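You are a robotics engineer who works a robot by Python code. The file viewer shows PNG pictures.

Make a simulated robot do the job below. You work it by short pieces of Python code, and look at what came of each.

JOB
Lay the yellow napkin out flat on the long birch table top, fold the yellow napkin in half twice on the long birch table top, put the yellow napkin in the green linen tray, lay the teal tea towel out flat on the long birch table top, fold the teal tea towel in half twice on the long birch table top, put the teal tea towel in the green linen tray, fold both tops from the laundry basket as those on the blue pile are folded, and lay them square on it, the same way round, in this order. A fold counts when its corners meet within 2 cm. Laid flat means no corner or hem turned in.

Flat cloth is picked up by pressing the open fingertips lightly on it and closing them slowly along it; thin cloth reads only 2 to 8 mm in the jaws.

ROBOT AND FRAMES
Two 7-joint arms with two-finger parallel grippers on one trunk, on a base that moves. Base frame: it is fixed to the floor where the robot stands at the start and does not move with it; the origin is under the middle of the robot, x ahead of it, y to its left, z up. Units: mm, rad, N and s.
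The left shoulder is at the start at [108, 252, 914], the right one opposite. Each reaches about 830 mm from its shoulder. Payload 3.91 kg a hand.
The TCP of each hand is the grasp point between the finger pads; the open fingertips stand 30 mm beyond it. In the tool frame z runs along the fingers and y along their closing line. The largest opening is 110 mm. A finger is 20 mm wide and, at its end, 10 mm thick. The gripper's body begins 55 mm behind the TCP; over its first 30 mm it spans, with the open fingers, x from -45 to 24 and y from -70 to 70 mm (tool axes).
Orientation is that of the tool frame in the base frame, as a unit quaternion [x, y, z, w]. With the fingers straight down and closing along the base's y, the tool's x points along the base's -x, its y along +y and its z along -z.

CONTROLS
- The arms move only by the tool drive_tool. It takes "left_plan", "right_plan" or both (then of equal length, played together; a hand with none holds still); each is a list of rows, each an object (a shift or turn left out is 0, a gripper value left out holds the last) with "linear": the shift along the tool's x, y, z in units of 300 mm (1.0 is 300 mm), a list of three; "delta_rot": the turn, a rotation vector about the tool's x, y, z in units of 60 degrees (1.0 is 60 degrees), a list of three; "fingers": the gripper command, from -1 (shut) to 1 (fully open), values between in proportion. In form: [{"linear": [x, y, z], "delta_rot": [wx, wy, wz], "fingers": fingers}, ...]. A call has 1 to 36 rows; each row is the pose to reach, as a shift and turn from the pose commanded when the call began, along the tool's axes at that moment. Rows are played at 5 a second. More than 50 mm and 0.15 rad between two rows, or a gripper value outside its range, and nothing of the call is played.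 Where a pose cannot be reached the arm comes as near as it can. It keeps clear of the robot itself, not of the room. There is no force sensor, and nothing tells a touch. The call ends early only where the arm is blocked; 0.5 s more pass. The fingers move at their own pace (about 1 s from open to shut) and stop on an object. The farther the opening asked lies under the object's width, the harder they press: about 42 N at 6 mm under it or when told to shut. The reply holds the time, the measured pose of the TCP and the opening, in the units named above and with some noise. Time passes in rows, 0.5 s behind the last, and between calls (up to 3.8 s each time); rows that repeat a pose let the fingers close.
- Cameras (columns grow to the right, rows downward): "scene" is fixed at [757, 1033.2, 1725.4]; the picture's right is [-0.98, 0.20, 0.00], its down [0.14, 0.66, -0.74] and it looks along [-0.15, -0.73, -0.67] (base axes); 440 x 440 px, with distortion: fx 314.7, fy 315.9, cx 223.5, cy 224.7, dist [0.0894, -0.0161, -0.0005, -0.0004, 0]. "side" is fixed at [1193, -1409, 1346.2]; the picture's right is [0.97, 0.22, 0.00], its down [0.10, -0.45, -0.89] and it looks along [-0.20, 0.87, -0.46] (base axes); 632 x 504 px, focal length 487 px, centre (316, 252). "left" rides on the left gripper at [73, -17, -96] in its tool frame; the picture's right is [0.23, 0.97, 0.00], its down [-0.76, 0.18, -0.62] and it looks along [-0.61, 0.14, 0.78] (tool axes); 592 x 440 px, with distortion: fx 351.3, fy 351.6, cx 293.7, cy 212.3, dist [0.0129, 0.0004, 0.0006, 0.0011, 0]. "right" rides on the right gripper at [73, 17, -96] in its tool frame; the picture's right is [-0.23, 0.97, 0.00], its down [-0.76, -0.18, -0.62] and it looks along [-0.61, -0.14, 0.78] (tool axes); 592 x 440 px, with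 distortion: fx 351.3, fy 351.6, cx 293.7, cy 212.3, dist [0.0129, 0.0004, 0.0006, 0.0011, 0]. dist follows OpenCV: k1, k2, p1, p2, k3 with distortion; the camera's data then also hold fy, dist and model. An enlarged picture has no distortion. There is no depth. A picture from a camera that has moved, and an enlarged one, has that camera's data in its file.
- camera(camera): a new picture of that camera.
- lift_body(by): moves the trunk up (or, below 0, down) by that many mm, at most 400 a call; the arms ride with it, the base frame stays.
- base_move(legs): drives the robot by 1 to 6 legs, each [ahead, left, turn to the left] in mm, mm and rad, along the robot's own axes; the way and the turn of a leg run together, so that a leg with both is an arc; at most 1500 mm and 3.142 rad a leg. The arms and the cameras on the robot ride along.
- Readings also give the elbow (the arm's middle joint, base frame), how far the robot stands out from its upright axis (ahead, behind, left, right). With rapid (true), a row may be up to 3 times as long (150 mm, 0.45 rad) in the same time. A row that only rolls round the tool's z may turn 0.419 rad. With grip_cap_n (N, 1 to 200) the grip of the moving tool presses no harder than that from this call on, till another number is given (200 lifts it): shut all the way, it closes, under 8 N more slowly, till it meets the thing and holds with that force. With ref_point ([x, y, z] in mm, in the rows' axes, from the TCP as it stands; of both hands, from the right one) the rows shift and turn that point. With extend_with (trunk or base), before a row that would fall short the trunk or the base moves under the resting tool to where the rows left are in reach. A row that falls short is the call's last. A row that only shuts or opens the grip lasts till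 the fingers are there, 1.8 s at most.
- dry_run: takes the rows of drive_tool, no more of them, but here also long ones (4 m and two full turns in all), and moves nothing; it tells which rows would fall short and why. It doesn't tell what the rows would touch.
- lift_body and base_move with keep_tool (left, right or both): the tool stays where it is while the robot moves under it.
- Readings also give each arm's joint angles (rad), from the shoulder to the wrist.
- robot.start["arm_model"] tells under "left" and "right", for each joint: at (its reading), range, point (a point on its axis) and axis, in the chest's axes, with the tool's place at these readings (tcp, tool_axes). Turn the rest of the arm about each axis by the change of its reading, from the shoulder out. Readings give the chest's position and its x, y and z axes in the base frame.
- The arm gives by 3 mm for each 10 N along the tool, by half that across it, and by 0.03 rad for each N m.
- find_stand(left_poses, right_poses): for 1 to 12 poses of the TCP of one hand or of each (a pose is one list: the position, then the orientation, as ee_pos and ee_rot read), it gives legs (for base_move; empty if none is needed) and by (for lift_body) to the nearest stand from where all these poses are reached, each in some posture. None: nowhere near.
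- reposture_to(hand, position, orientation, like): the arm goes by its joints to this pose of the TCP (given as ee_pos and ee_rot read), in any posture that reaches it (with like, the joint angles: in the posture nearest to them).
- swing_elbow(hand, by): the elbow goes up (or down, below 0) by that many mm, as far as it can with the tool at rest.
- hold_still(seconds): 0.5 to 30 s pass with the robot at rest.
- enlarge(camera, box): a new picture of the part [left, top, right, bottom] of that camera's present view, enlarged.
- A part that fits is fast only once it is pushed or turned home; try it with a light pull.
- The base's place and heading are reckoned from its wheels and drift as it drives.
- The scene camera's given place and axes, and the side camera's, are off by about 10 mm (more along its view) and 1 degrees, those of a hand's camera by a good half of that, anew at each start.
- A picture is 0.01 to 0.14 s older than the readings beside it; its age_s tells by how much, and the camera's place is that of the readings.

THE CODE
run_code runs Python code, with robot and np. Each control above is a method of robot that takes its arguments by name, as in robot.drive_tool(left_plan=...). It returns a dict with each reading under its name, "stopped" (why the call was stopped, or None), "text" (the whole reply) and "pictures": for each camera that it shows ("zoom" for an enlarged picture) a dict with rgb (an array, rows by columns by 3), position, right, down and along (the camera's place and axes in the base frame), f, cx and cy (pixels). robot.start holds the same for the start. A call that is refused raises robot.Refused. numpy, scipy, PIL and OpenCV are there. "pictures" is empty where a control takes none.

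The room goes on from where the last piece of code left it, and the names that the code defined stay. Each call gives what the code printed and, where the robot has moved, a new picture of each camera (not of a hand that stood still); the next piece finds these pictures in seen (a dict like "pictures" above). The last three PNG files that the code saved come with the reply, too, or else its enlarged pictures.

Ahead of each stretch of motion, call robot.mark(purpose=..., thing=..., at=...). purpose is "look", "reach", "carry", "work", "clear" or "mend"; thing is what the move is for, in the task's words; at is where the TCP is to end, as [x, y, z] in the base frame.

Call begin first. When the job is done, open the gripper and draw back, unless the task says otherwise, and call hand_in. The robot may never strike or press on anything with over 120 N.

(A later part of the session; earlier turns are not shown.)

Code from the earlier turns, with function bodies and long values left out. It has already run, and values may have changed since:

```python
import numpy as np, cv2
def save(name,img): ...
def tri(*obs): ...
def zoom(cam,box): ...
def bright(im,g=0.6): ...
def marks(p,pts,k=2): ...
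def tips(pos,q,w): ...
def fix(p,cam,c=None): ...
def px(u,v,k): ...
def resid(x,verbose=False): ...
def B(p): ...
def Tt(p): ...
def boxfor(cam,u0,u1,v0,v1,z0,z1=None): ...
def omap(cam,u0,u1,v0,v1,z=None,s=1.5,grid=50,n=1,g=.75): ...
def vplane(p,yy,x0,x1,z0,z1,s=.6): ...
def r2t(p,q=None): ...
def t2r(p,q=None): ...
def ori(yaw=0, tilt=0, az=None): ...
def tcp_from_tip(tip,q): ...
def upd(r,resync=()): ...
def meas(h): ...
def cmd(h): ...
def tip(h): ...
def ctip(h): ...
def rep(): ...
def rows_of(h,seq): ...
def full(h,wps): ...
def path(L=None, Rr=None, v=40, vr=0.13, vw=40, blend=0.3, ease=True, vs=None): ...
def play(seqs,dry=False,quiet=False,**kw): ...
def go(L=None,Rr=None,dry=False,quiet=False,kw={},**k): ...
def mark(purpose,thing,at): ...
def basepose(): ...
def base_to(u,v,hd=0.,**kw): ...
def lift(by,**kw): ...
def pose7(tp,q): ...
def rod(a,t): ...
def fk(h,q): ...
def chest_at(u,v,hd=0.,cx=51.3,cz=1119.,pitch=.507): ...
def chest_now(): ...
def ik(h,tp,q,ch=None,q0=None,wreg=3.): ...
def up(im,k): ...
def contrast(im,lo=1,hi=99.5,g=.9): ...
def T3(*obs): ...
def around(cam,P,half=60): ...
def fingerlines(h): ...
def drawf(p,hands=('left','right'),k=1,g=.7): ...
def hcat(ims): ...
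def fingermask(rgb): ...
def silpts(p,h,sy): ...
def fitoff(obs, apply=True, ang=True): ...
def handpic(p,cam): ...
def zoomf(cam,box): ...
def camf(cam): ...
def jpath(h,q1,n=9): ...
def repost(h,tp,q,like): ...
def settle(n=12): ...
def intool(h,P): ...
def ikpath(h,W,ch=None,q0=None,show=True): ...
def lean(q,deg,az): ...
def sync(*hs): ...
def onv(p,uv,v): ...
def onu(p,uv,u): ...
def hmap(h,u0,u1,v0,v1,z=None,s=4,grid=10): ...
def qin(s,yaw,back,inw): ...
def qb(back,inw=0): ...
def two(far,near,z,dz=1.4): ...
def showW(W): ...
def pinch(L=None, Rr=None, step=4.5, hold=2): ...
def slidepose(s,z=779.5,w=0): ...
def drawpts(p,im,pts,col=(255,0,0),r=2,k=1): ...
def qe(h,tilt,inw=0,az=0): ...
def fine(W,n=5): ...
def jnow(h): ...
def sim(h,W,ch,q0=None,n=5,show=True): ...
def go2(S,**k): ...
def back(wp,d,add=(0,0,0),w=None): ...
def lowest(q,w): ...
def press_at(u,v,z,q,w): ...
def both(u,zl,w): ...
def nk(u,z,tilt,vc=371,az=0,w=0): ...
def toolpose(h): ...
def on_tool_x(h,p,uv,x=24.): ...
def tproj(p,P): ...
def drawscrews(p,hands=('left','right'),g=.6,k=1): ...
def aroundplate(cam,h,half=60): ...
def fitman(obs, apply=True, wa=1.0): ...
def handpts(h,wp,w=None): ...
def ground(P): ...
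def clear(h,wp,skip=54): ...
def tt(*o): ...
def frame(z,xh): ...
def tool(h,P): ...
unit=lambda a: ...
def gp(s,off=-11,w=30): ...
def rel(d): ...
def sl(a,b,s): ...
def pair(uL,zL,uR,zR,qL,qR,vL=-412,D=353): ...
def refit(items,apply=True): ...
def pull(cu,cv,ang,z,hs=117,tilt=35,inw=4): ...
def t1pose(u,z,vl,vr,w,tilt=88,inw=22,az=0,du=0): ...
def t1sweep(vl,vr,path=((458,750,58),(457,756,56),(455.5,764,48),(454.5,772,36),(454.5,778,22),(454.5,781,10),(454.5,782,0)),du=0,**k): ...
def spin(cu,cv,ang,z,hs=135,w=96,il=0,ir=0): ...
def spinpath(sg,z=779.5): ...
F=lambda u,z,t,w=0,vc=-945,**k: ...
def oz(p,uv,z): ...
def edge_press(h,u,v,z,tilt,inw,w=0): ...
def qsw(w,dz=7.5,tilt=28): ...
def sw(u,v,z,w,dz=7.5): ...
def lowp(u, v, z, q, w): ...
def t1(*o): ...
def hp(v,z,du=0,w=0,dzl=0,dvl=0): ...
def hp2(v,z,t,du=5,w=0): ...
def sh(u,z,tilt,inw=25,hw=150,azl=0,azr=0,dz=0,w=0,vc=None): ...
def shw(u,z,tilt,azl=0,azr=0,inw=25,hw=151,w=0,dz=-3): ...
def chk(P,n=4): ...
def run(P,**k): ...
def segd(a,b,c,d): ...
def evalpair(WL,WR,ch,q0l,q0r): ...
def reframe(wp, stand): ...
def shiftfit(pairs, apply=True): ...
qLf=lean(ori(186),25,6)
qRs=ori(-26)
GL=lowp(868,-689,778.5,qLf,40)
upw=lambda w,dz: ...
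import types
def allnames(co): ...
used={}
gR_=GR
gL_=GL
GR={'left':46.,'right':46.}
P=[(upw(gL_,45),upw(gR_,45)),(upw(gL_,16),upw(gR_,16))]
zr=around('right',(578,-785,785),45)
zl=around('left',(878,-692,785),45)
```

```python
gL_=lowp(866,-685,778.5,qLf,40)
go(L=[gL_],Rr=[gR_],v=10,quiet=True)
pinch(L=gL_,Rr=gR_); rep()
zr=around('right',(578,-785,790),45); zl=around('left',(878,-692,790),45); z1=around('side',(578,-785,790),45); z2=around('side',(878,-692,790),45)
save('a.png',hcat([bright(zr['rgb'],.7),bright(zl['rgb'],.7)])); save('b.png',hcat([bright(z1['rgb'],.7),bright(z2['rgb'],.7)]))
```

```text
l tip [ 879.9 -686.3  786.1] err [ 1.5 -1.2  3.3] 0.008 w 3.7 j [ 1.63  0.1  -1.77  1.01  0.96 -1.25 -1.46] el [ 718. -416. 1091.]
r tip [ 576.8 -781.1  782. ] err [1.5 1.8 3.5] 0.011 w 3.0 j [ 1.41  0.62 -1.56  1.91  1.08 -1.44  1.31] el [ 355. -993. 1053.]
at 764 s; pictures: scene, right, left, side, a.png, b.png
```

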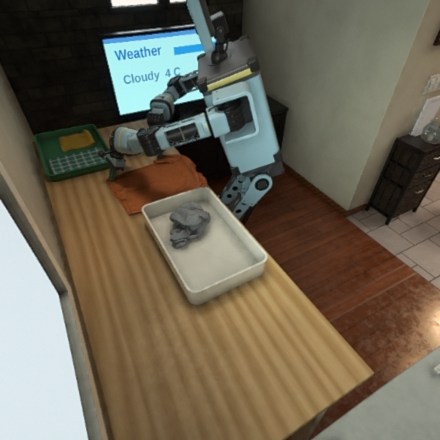

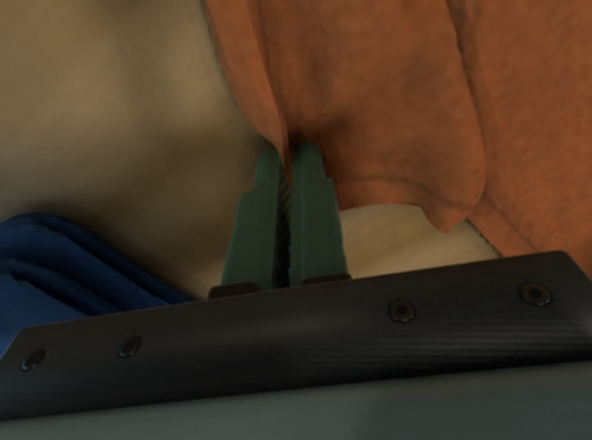

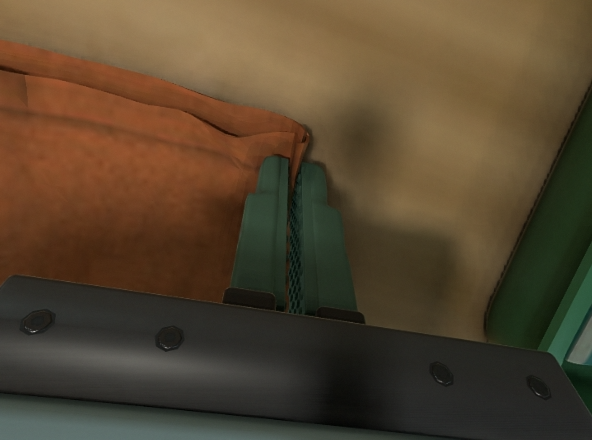

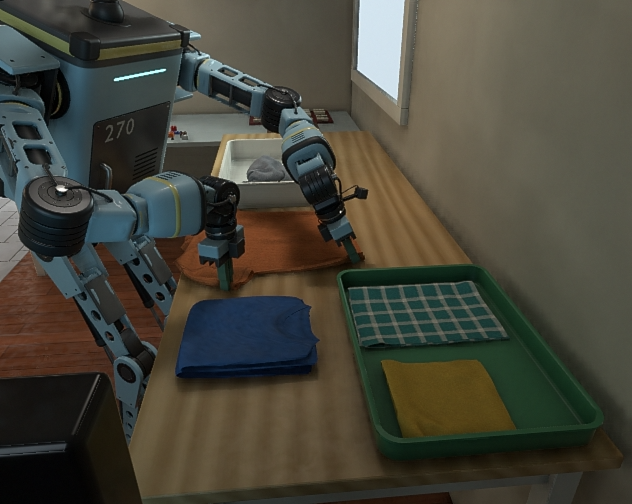

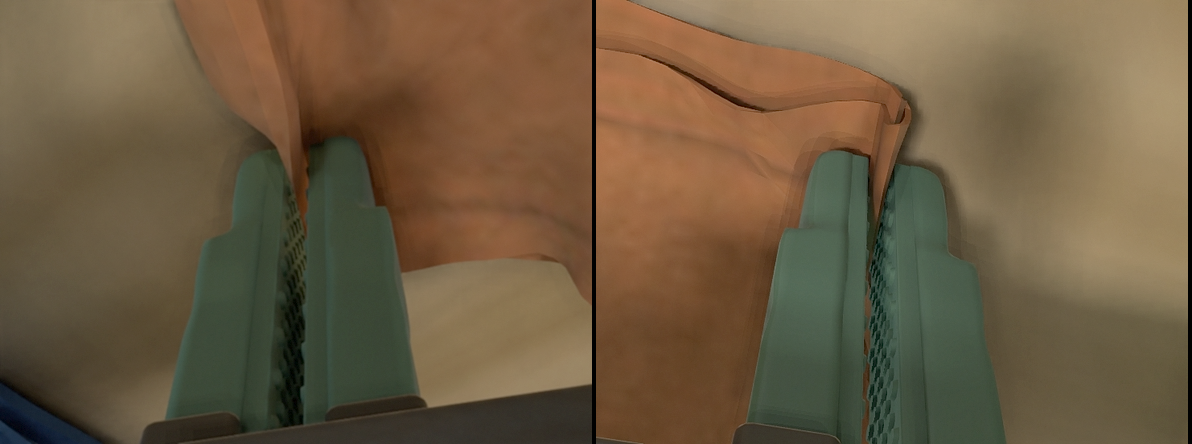

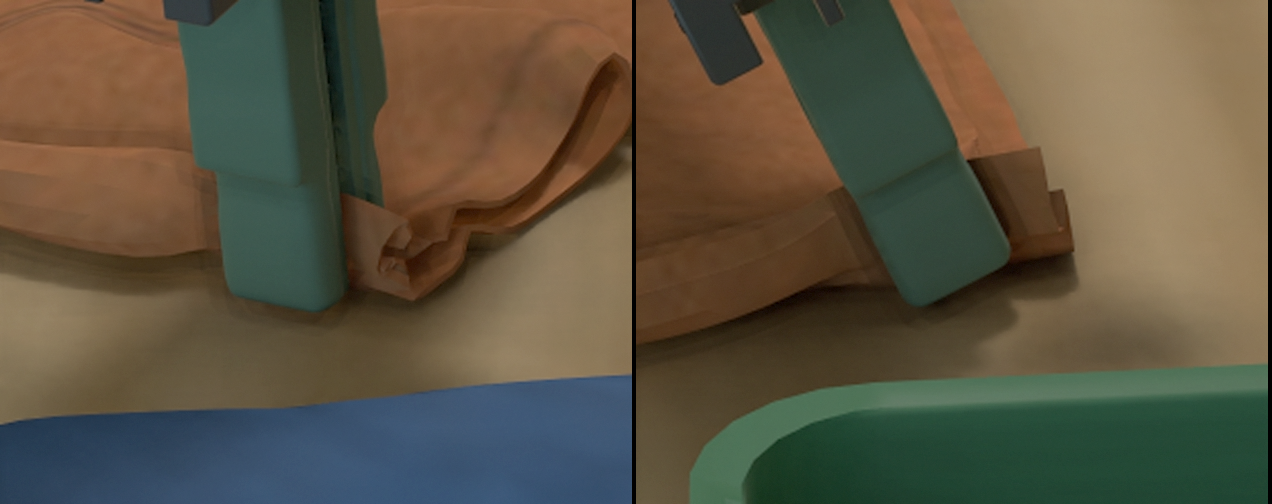

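```python
mark('work','orange top',(527,-545,835))
def Lp(u,v,z,ln=0,w=0):
    a=lowp(u,v,z,qLf,0); return (a[0],lean(qLf,ln,-84),w)
def Rp(u,v,z,yaw,ln=0,w=0): return (np.array([u,v,z],float),lean(ori(yaw),ln,-110),w)
P=[(Lp(866,-682,797),Rp(572,-779,815,-24)),(Lp(865,-670,815),Rp(562,-742,875,-8)),(Lp(863,-648,829,3),Rp(549,-684,915,18,2)),(Lp(862,-625,816,7),Rp(536,-608,862,46,5)),(Lp(861,-609,800,10),Rp(528,-553,814,62,8))]
print(chk(P)); run(P,v=26)
zs=around('scene',(680,-600,800),260); zd=around('side',(680,-620,800),200)
save('a.png',up(bright(zs['rgb'],.7),2)); save('b.png',up(bright(zd['rgb'],.7),2))
```

```text
[('left', 2.8, (25.4, array([ 860., -702.,  806.]))), ('right', 7.2, (32.2, array([ 558., -792.,  812.])))]
dry 16 rows: every row is in reach
l tip [ 873.1 -611.   803.8] err [ 1.9 -1.9 -0.5] 0.007 w 3.6 j [ 1.65  0.48 -1.77  1.54  0.82 -1.17 -1.23] el [ 751. -297. 1106.]
r tip [ 528.4 -553.   813.9] err [ 0.4  0.1 -0.1] 0.002 w 2.9 j [ 1.54 -0.04 -1.8   1.89  1.18 -1.63  0.45] el [ 499. -828. 1067.]
at 768 s; pictures: scene, right, left, side, a.png, b.png
```

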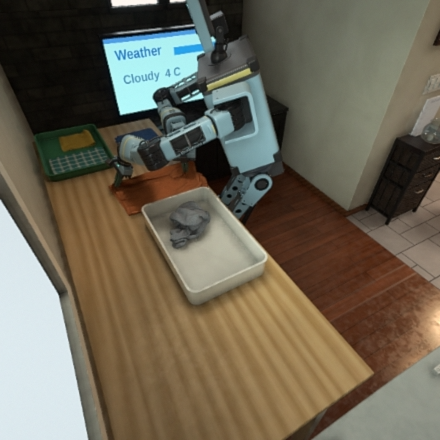

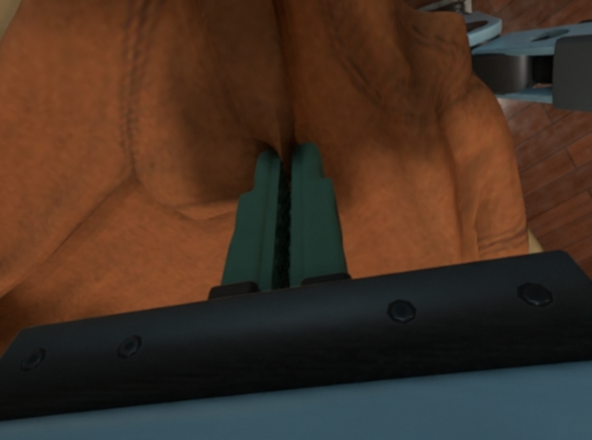

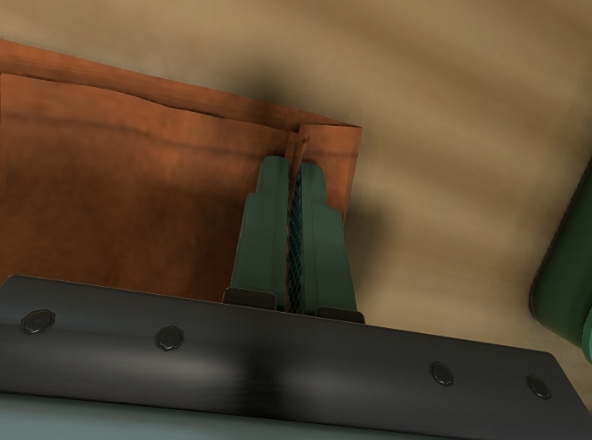

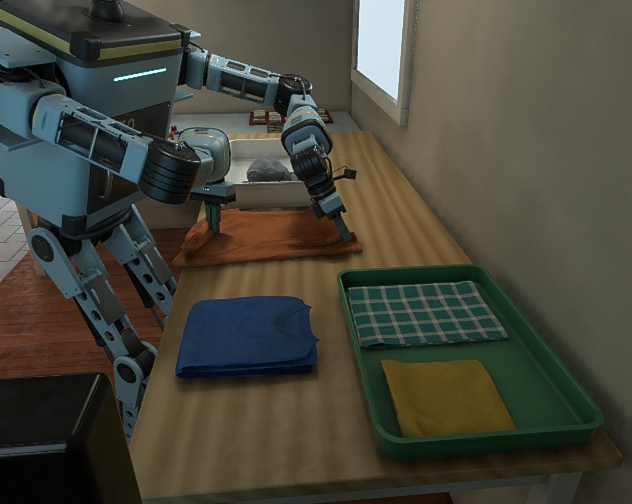

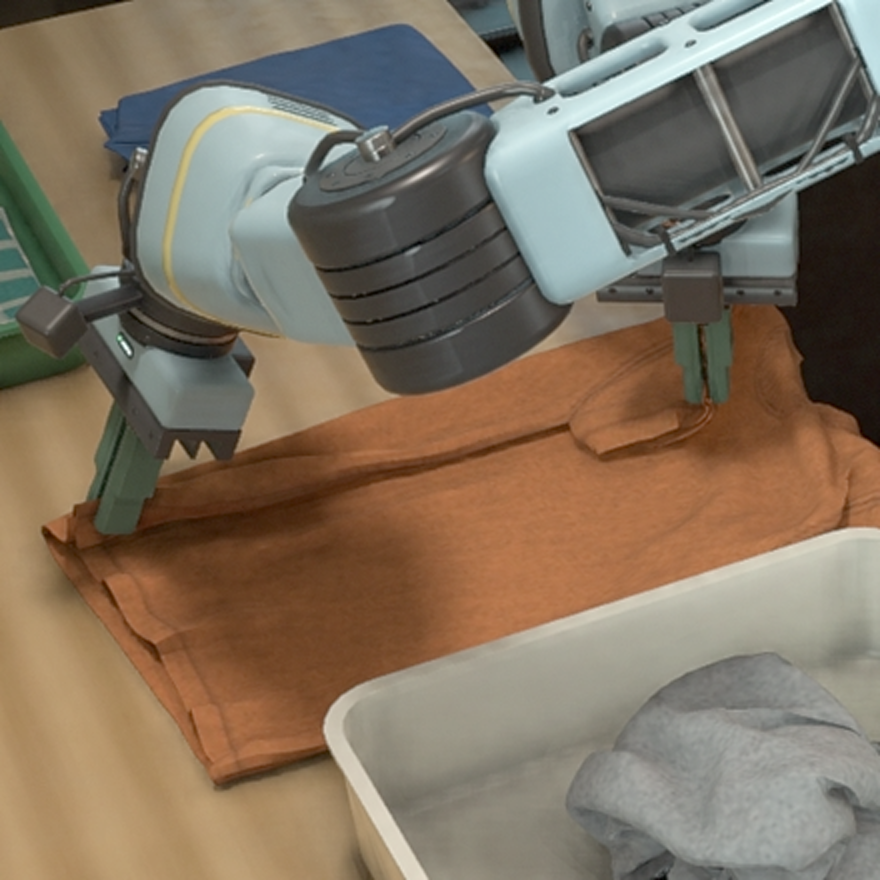

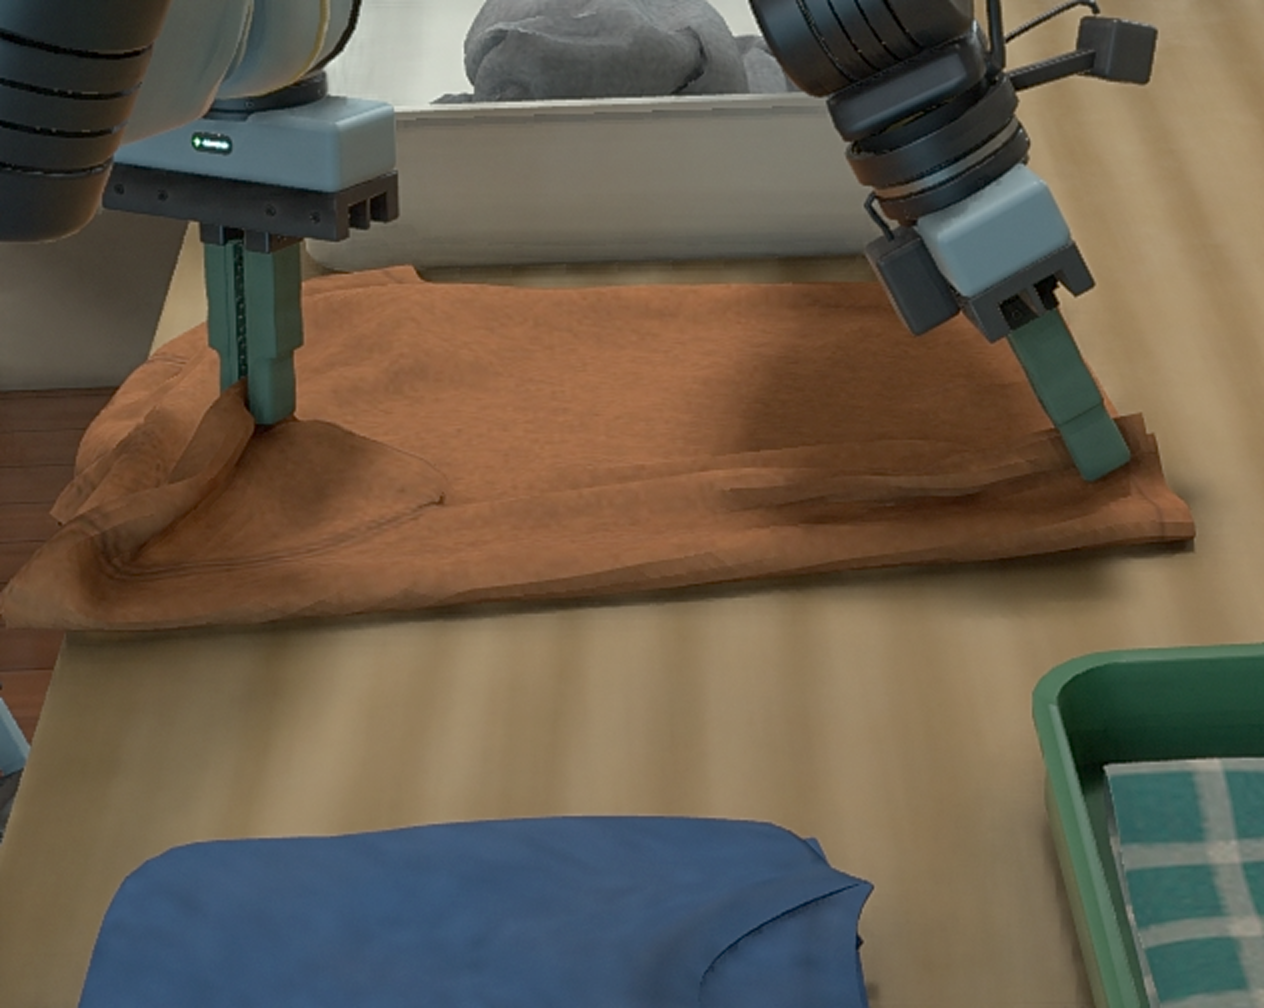

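```python
for p in ((5,615),(100,628),(200,625),(400,612),(600,594),(800,567),(1000,552),(1193,535)):
    a=oz(zd,(p[0]/2,p[1]/2),784); print(a, 'want',round(-694.5+0.115*(a[0]-440),1))
print('hemL',oz(zs,(218/2,782/2),782.5),'nose hem',tt((zs,42,528),(zd,1194,522)))
print('Qtip',oz(zs,(803/2,358/2),780))
```

```text
[ 440.  -658.7  784. ] want -694.5
[ 477.6 -672.6  784. ] want -690.2
[ 515.  -673.9  784. ] want -685.9
[ 590.1 -671.1  784. ] want -677.2
[ 666.3 -664.1  784. ] want -668.5
[ 744.6 -649.5  784. ] want -659.5
[ 824.3 -644.6  784. ] want -650.3
[ 902.9 -637.6  784. ] want -641.3
hemL [ 879.5 -387.7  782.5] nose hem (array([ 902.5, -638.4,  790.4]), array([0.2, 0.2]))
Qtip [ 443.  -602.5  780. ]
at 768 s; pictures: none, as the robot has not moved
```

```python
for p in ((440,282),(600,286),(800,283),(870,282)): print('left edge',oz(zd,(p[0]/2,p[1]/2),784),oz(zd,(p[0]/2,p[1]/2),790))
for p in ((200,452),(330,415),(550,340),(660,312),(775,308)): print('nose scene',oz(zs,(p[0]/2,p[1]/2),790),oz(zs,(p[0]/2,p[1]/2),796))
print('underarm',tt((zs,570,425),(zd,442,500)))
zs1=around('scene',(480,-620,790),110); zd1=around('side',(490,-620,790),80); zr=camf('right')
save('a.png',up(bright(zs1['rgb'],.7),2)); save('b.png',up(bright(zd1['rgb'],.7),2))
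```

```text
left edge [ 592.5 -344.4  784. ] [ 593.5 -358.9  790. ]
left edge [ 668.3 -356.8  784. ] [ 668.5 -371.2  790. ]
left edge [ 763.1 -362.6  784. ] [ 762.3 -376.9  790. ]
left edge [ 796.3 -364.6  784. ] [ 795.1 -378.9  790. ]
nose scene [ 801.9 -668.3  790. ] [ 803.5 -659.3  796. ]
nose scene [ 722.9 -668.5  790. ] [ 725.  -659.5  796. ]
nose scene [ 577.3 -681.8  790. ] [ 580.3 -672.7  796. ]
nose scene [ 504.9 -678.6  790. ] [ 508.3 -669.5  796. ]
nose scene [ 439.8 -648.2  790. ] [ 443.7 -639.2  796. ]
underarm (array([ 602.7, -589.4,  790.7]), array([0.4, 0.4]))
at 768 s; pictures: a.png, b.png
```

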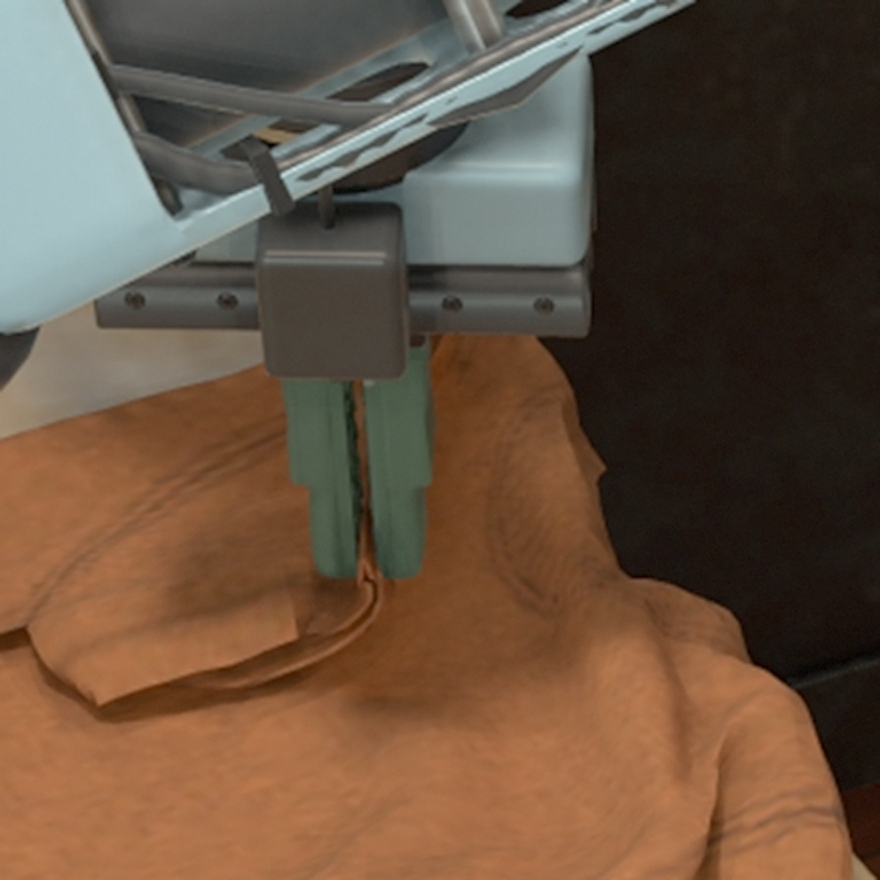

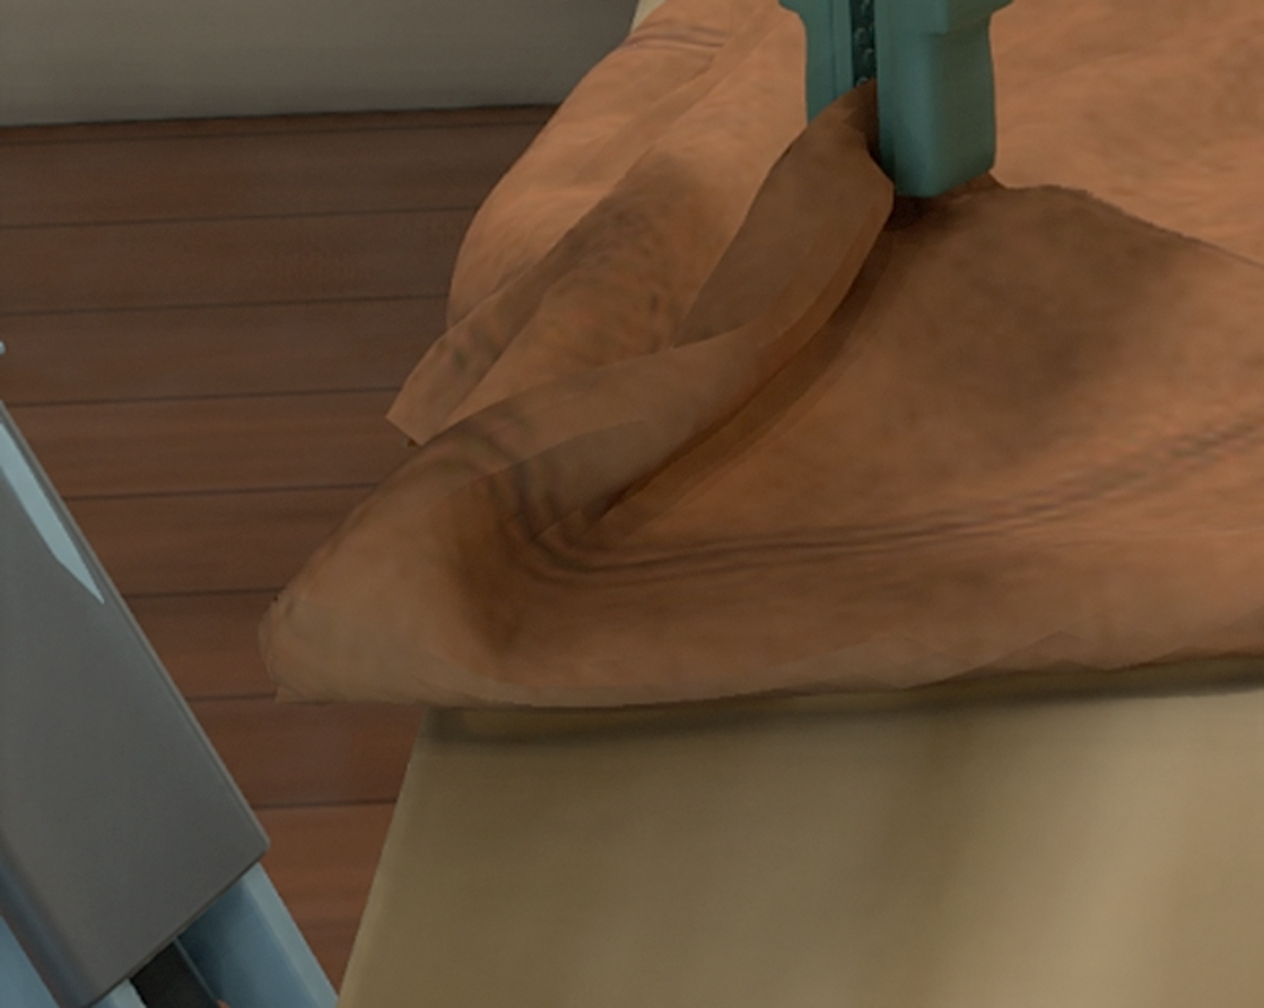

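```python
print('Qtip',tt((zs1,605,470),(zd1,278,700)))
print('Ptip',tt((zs1,742,622),(zd1,388,418)))
print('nose sh',tt((zs1,535,338),(zd1,262,640)))
print('cuff low',tt((zs1,100,703),(zd1,1060,186)))
for p in ((400,470),(250,505),(150,522)): print('flap edge',oz(zs,(p[0]/2,p[1]/2),791))
z5=around('right',(470,-640,795),70); save('a.png',up(bright(z5['rgb'],.7),2))
```

```text
Qtip (array([ 432.3, -627.6,  761.7]), array([0.1, 0.1]))
Ptip (array([ 437. , -540.8,  768. ]), array([0.4, 0.4]))
nose sh (array([ 437.6, -654.8,  787.2]), array([0.1, 0.1]))
cuff low (array([ 576.7, -550.4,  800.7]), array([24.6, 24.6]))
flap edge [ 706.2 -593.2  791. ]
flap edge [ 792.9 -601.7  791. ]
flap edge [ 847.4 -613.1  791. ]
at 768 s; pictures: a.png
```

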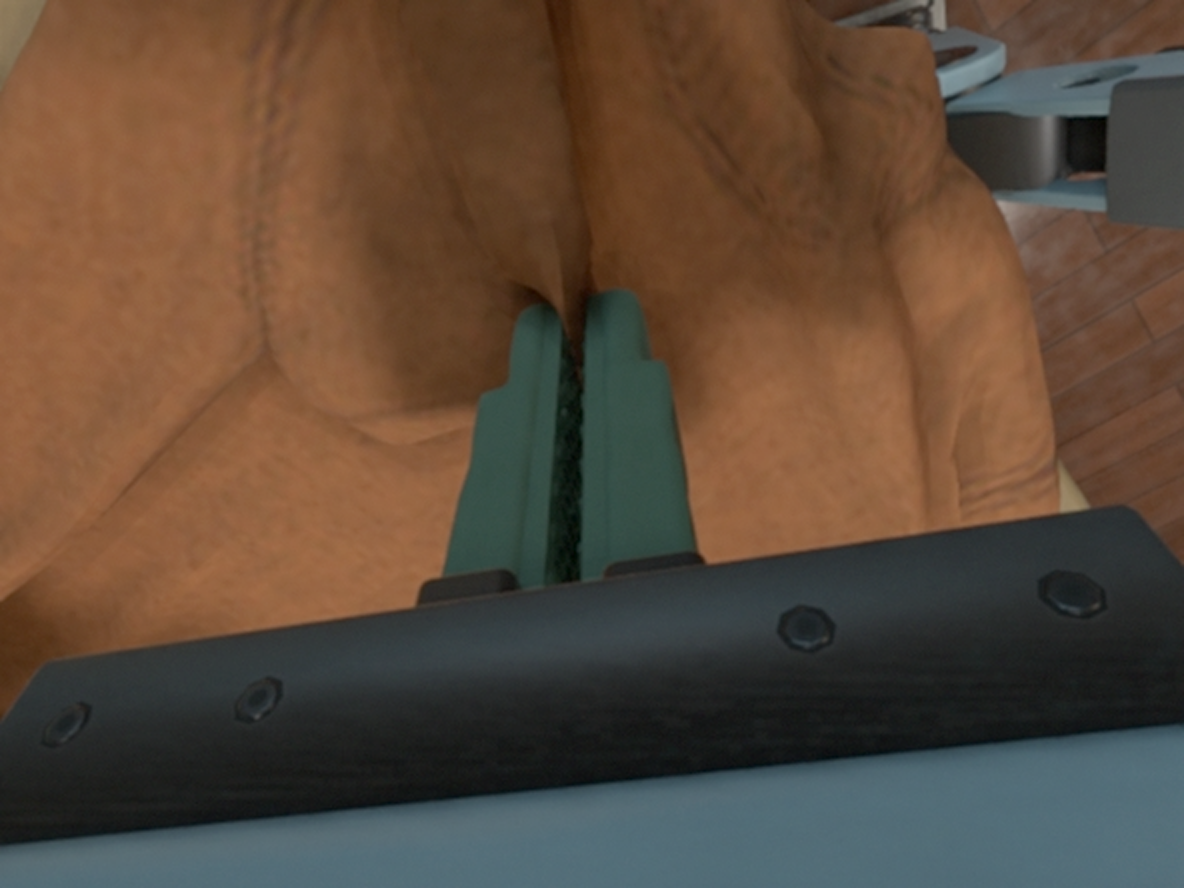

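```python
def Rq(u,v,z,yaw,ln,az,w=0): return (np.array([u,v,z],float),lean(ori(yaw),ln,az),w)
P=[(Lp(862,-620,799,14),Rq(525,-560,806,58,9,-70)),(Lp(862,-620,790,18),Rq(521,-562,796,56,12,-35))]
print(chk(P)); run(P,v=12)
mark('clear','orange top',(521,-562,880))
a,b=P[-1]
P=[((a[0]+[0,3,2],a[1],16),(b[0]+[-2,0,2],b[1],16)),((a[0]+[-4,14,20],a[1],22),(b[0]+[-8,4,20],b[1],22)),((a[0]+[-10,22,62],a[1],30),(b[0]+[10,0,70],ori(50),30))]
run(P,v=20)
zs=around('scene',(680,-600,800),260); zd=around('side',(680,-620,800),200)
save('a.png',up(bright(zs['rgb'],.7),2)); save('b.png',up(bright(zd['rgb'],.7),2))
```

```text
[('left', 6.8, (26.5, array([ 850., -601.,  807.]))), ('right', 13.6, (36.8, array([ 509., -542.,  817.])))]
dry 4 rows: every row is in reach
l tip [ 871.3 -620.6  794.5] err [-0.7 -0.6  0.3] 0.003 w 3.4 j [ 1.6   0.51 -1.76  1.55  0.74 -1.04 -1.15] el [ 748. -283. 1095.]
r tip [ 521.4 -561.7  795.5] err [ 0.5  0.2 -0.4] 0.007 w 2.9 j [ 1.53  0.01 -1.92  2.04  0.9  -1.6   0.7 ] el [ 490. -845. 1058.]
dry 6 rows: every row is in reach
l tip [ 864.3 -597.7  854.1] err [ 2.3  0.3 -2.1] 0.003 w 30.2 j [ 1.69  0.62 -1.72  1.75  0.8  -1.15 -1.16] el [ 758. -248. 1127.]
r tip [ 531.1 -562.7  867.1] err [ 0.1 -0.7  1.1] 0.000 w 30.3 j [ 1.58  0.09 -1.66  2.06  1.21 -1.62  0.64] el [ 487. -868. 1080.]
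at 772 s; pictures: scene, right, left, side, a.png, b.png
```

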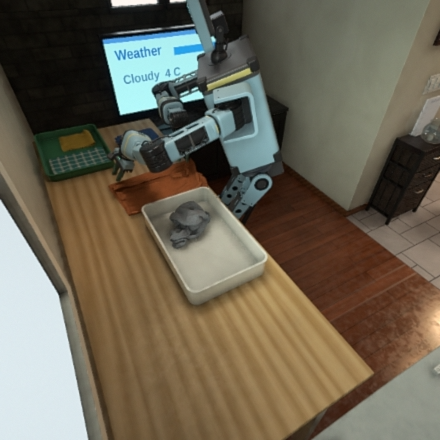

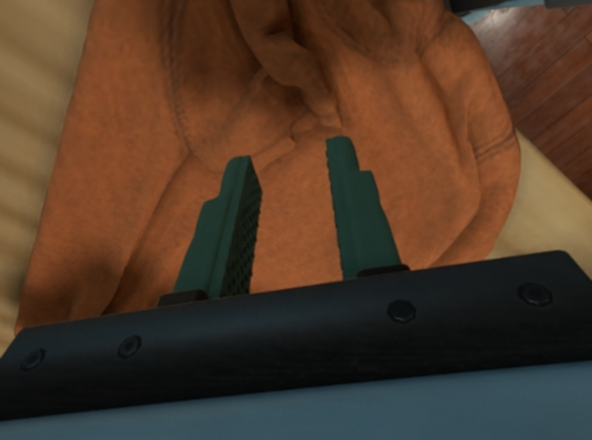

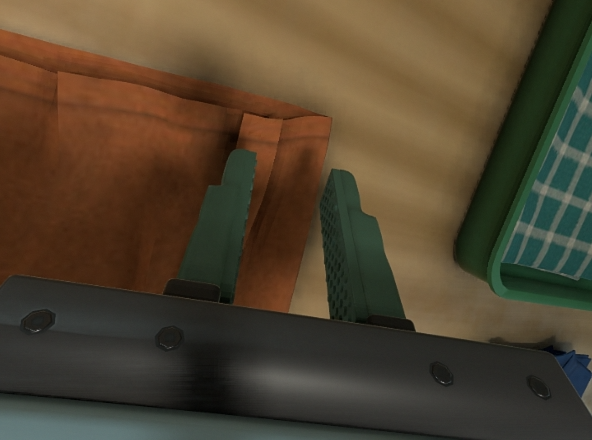

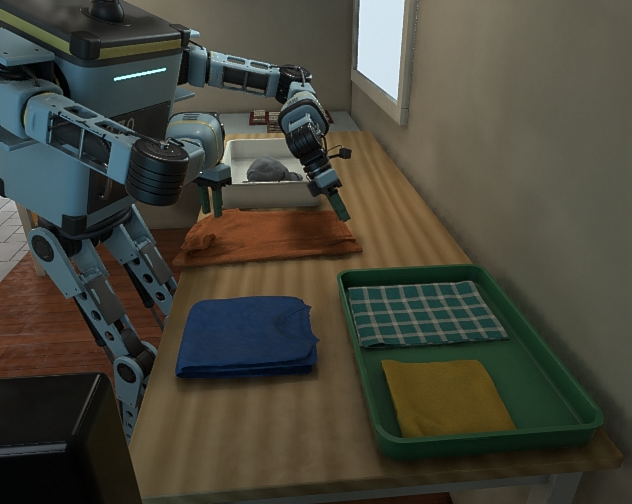

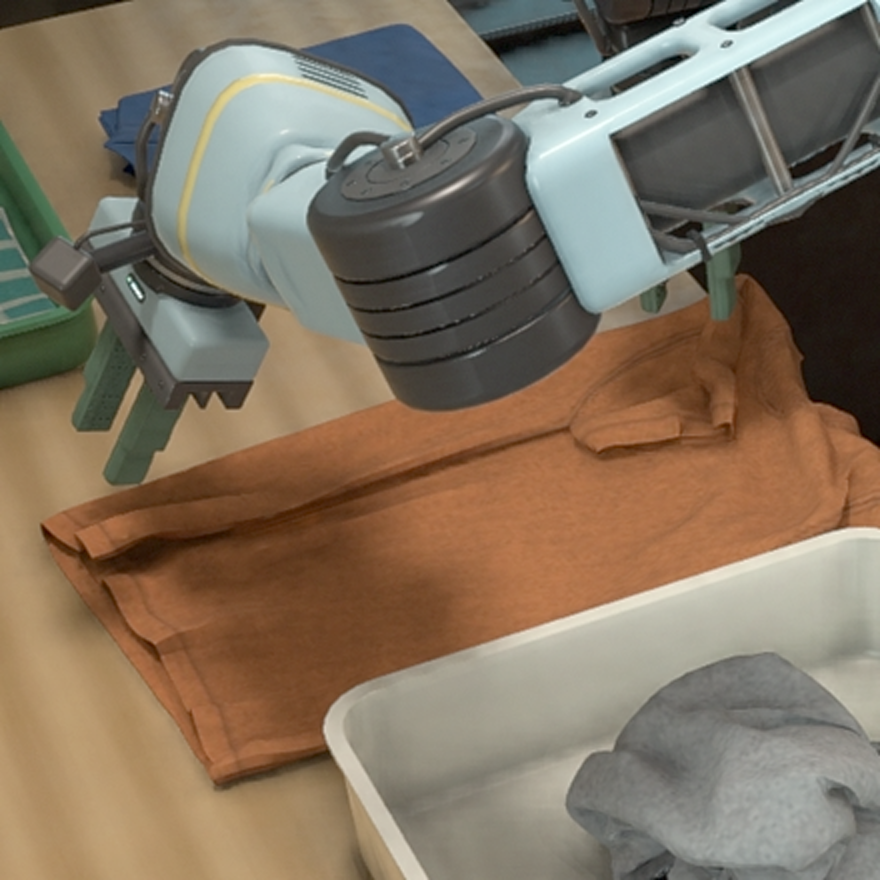

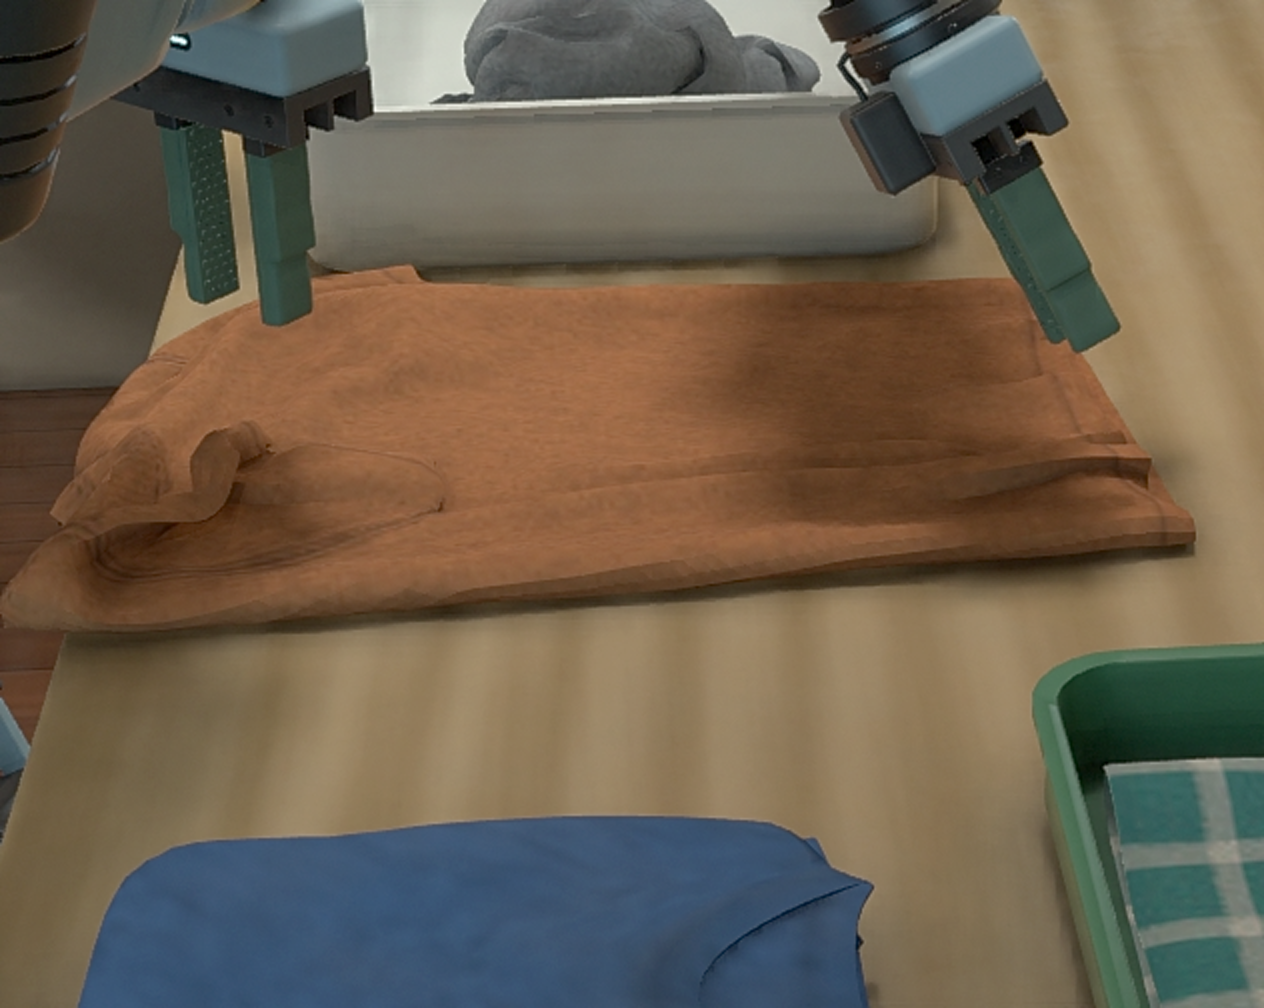

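```python
zr=around('right',(520,-590,795),60); zs1=around('scene',(520,-600,795),80); zd1=around('side',(510,-600,795),65)
save('a.png',up(bright(zr['rgb'],.7),2)); save('b.png',hcat([bright(zs1['rgb'],.7),bright(zd1['rgb'],.7)]))
zl=around('left',(870,-615,790),45); z2=around('scene',(870,-600,790),55); save('c.png',hcat([bright(zl['rgb'],.7),bright(z2['rgb'],.7)]))
```

```text
at 772 s; pictures: a.png, b.png, c.png
```

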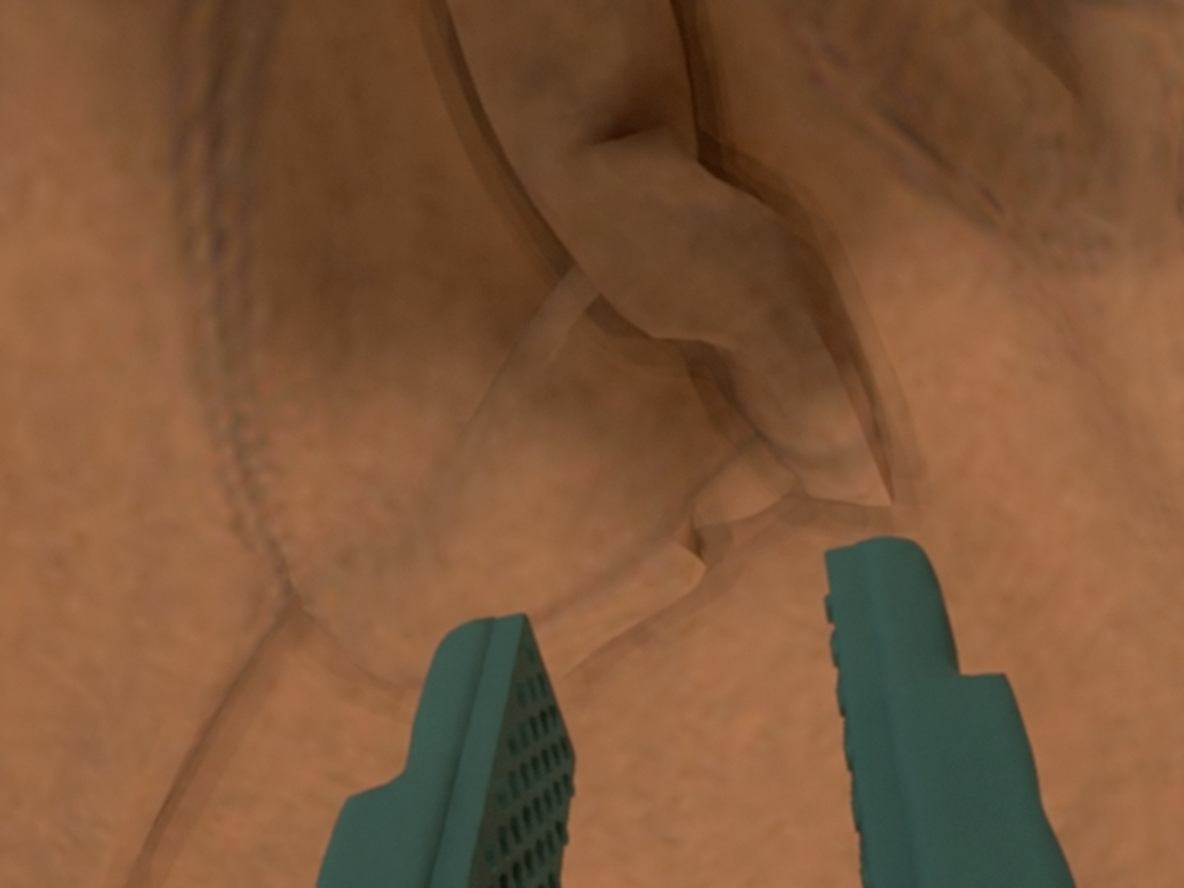

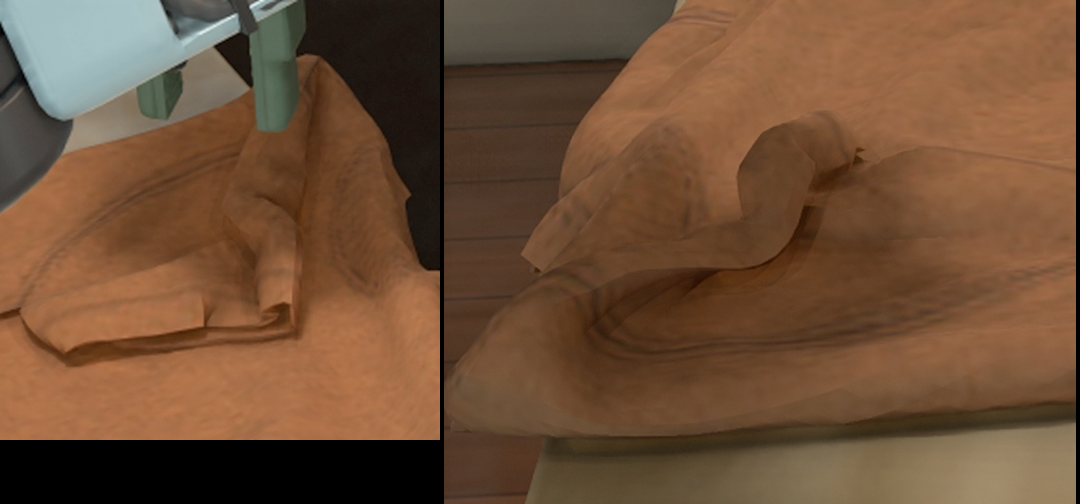

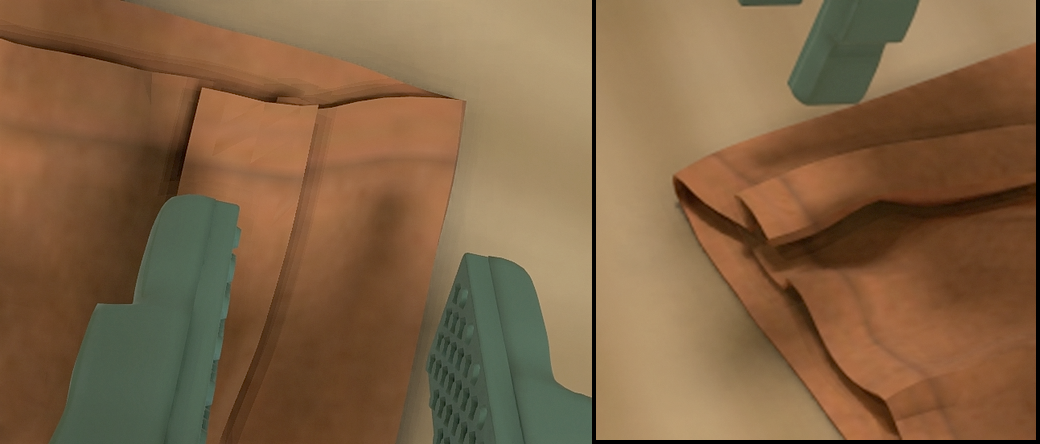

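```python
mark('work','orange top',(620,-740,812))
qLp=lean(ori(186),25,6); qRp=ori(25)
def PL(u,v,z): return lowp(u,v,z,qLp,0)
def PR(u,v,z): return (np.array([u,v,z],float),qRp,0)
P=[(PL(828,-630,812),PR(572,-652,815)),(PL(828,-632,792),PR(574,-655,792)),(PL(828,-632,781.5),PR(574,-655,781.5)),(PL(844,-662,781.5),PR(590,-685,781.5))]
print(chk(P)); run(P,v=16)
zs=around('scene',(680,-600,800),260); zd=around('side',(680,-620,800),200)
save('a.png',hcat([bright(zs['rgb'],.7),bright(zd['rgb'],.7)]))
```

```text
[('left', 1.2, (23.9, array([ 819., -634.,  804.]))), ('right', 1.2, (26.2, array([ 583., -651.,  806.])))]
dry 13 rows: every row is in reach
l tip [ 854.6 -662.6  787.7] err [ 0.5 -0.6  2. ] 0.002 w 0.0 j [ 1.65  0.2  -1.8   1.24  0.94 -1.29 -1.34] el [ 733. -387. 1096.]
r tip [ 590.2 -684.2  784.6] err [0.2 0.6 3.1] 0.006 w 0.2 j [ 1.49  0.37 -1.68  1.86  1.1  -1.44  0.65] el [ 428. -942. 1057.]
at 775 s; pictures: scene, right, left, side, a.png
```

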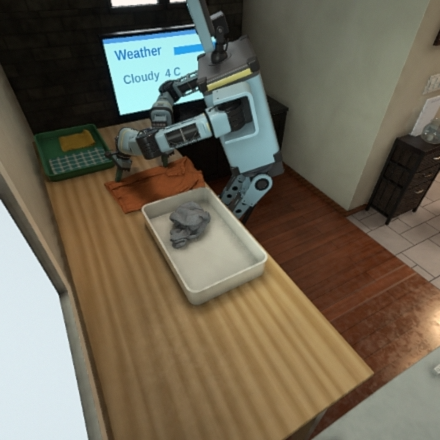

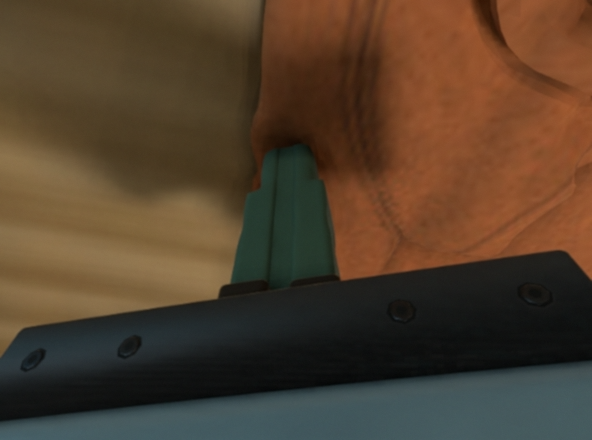

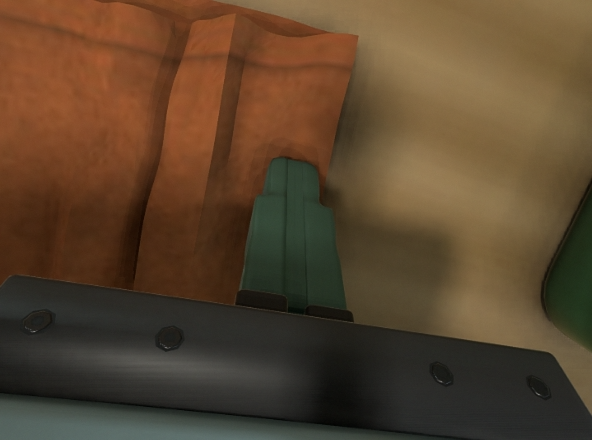

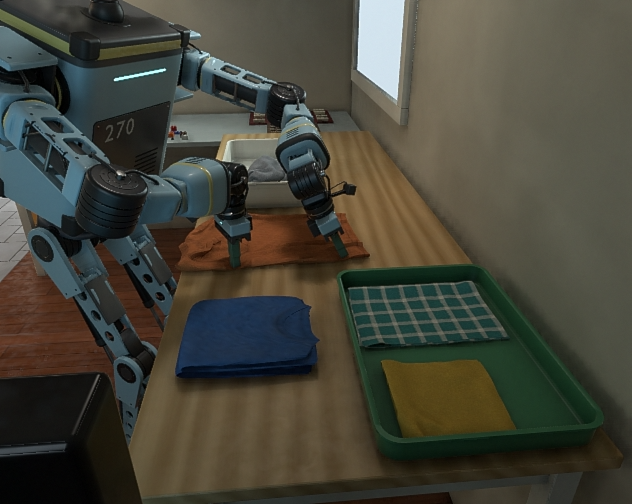

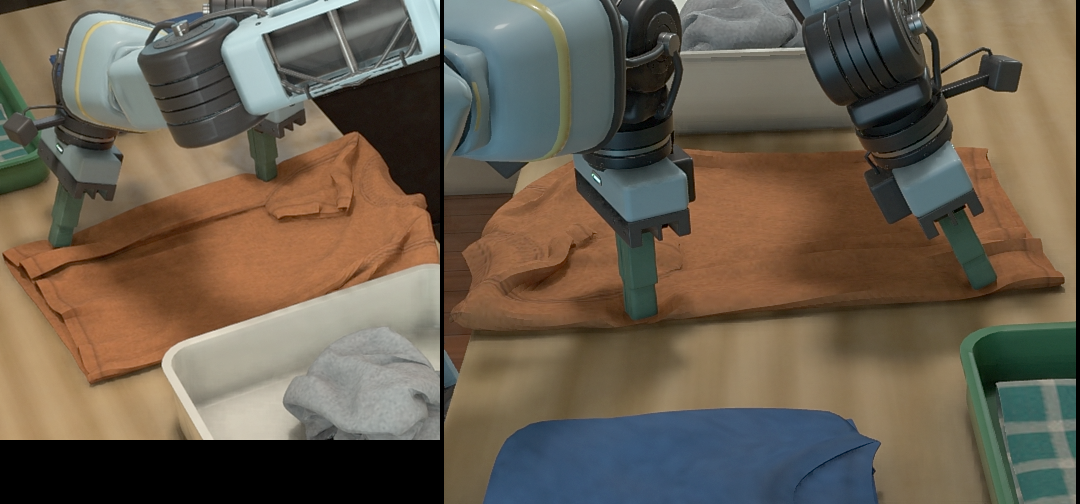

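```python
P=[(PL(878,-733,781.5),PR(624,-742,781.5)),(PL(874,-730,815),PR(622,-740,818))]
print(chk(P)); run(P,v=18)
zs=around('scene',(720,-620,800),270); zd=around('side',(620,-520,800),140)
save('a.png',up(bright(zs['rgb'],.7),2)); save('b.png',up(bright(zd['rgb'],.7),2))
```

```text
[('left', 1.2, (17.7, array([ 819., -811.,  844.]))), ('right', 1.1, (26.1, array([ 596., -718.,  806.])))]
dry 8 rows: every row is in reach
l tip [ 885.2 -731.3  819.9] err [ 1.2 -1.2  0.7] 0.006 w 0.0 j [ 1.66 -0.05 -1.72  0.8   1.02 -1.26 -1.57] el [ 693. -462. 1107.]
r tip [ 621.5 -740.2  817.7] err [-0.6 -0.2 -0.3] 0.006 w 0.2 j [ 1.57  0.45 -1.62  1.81  1.21 -1.45  0.49] el [ 417. -969. 1086.]
at 777 s; pictures: scene, right, left, side, a.png, b.png
```

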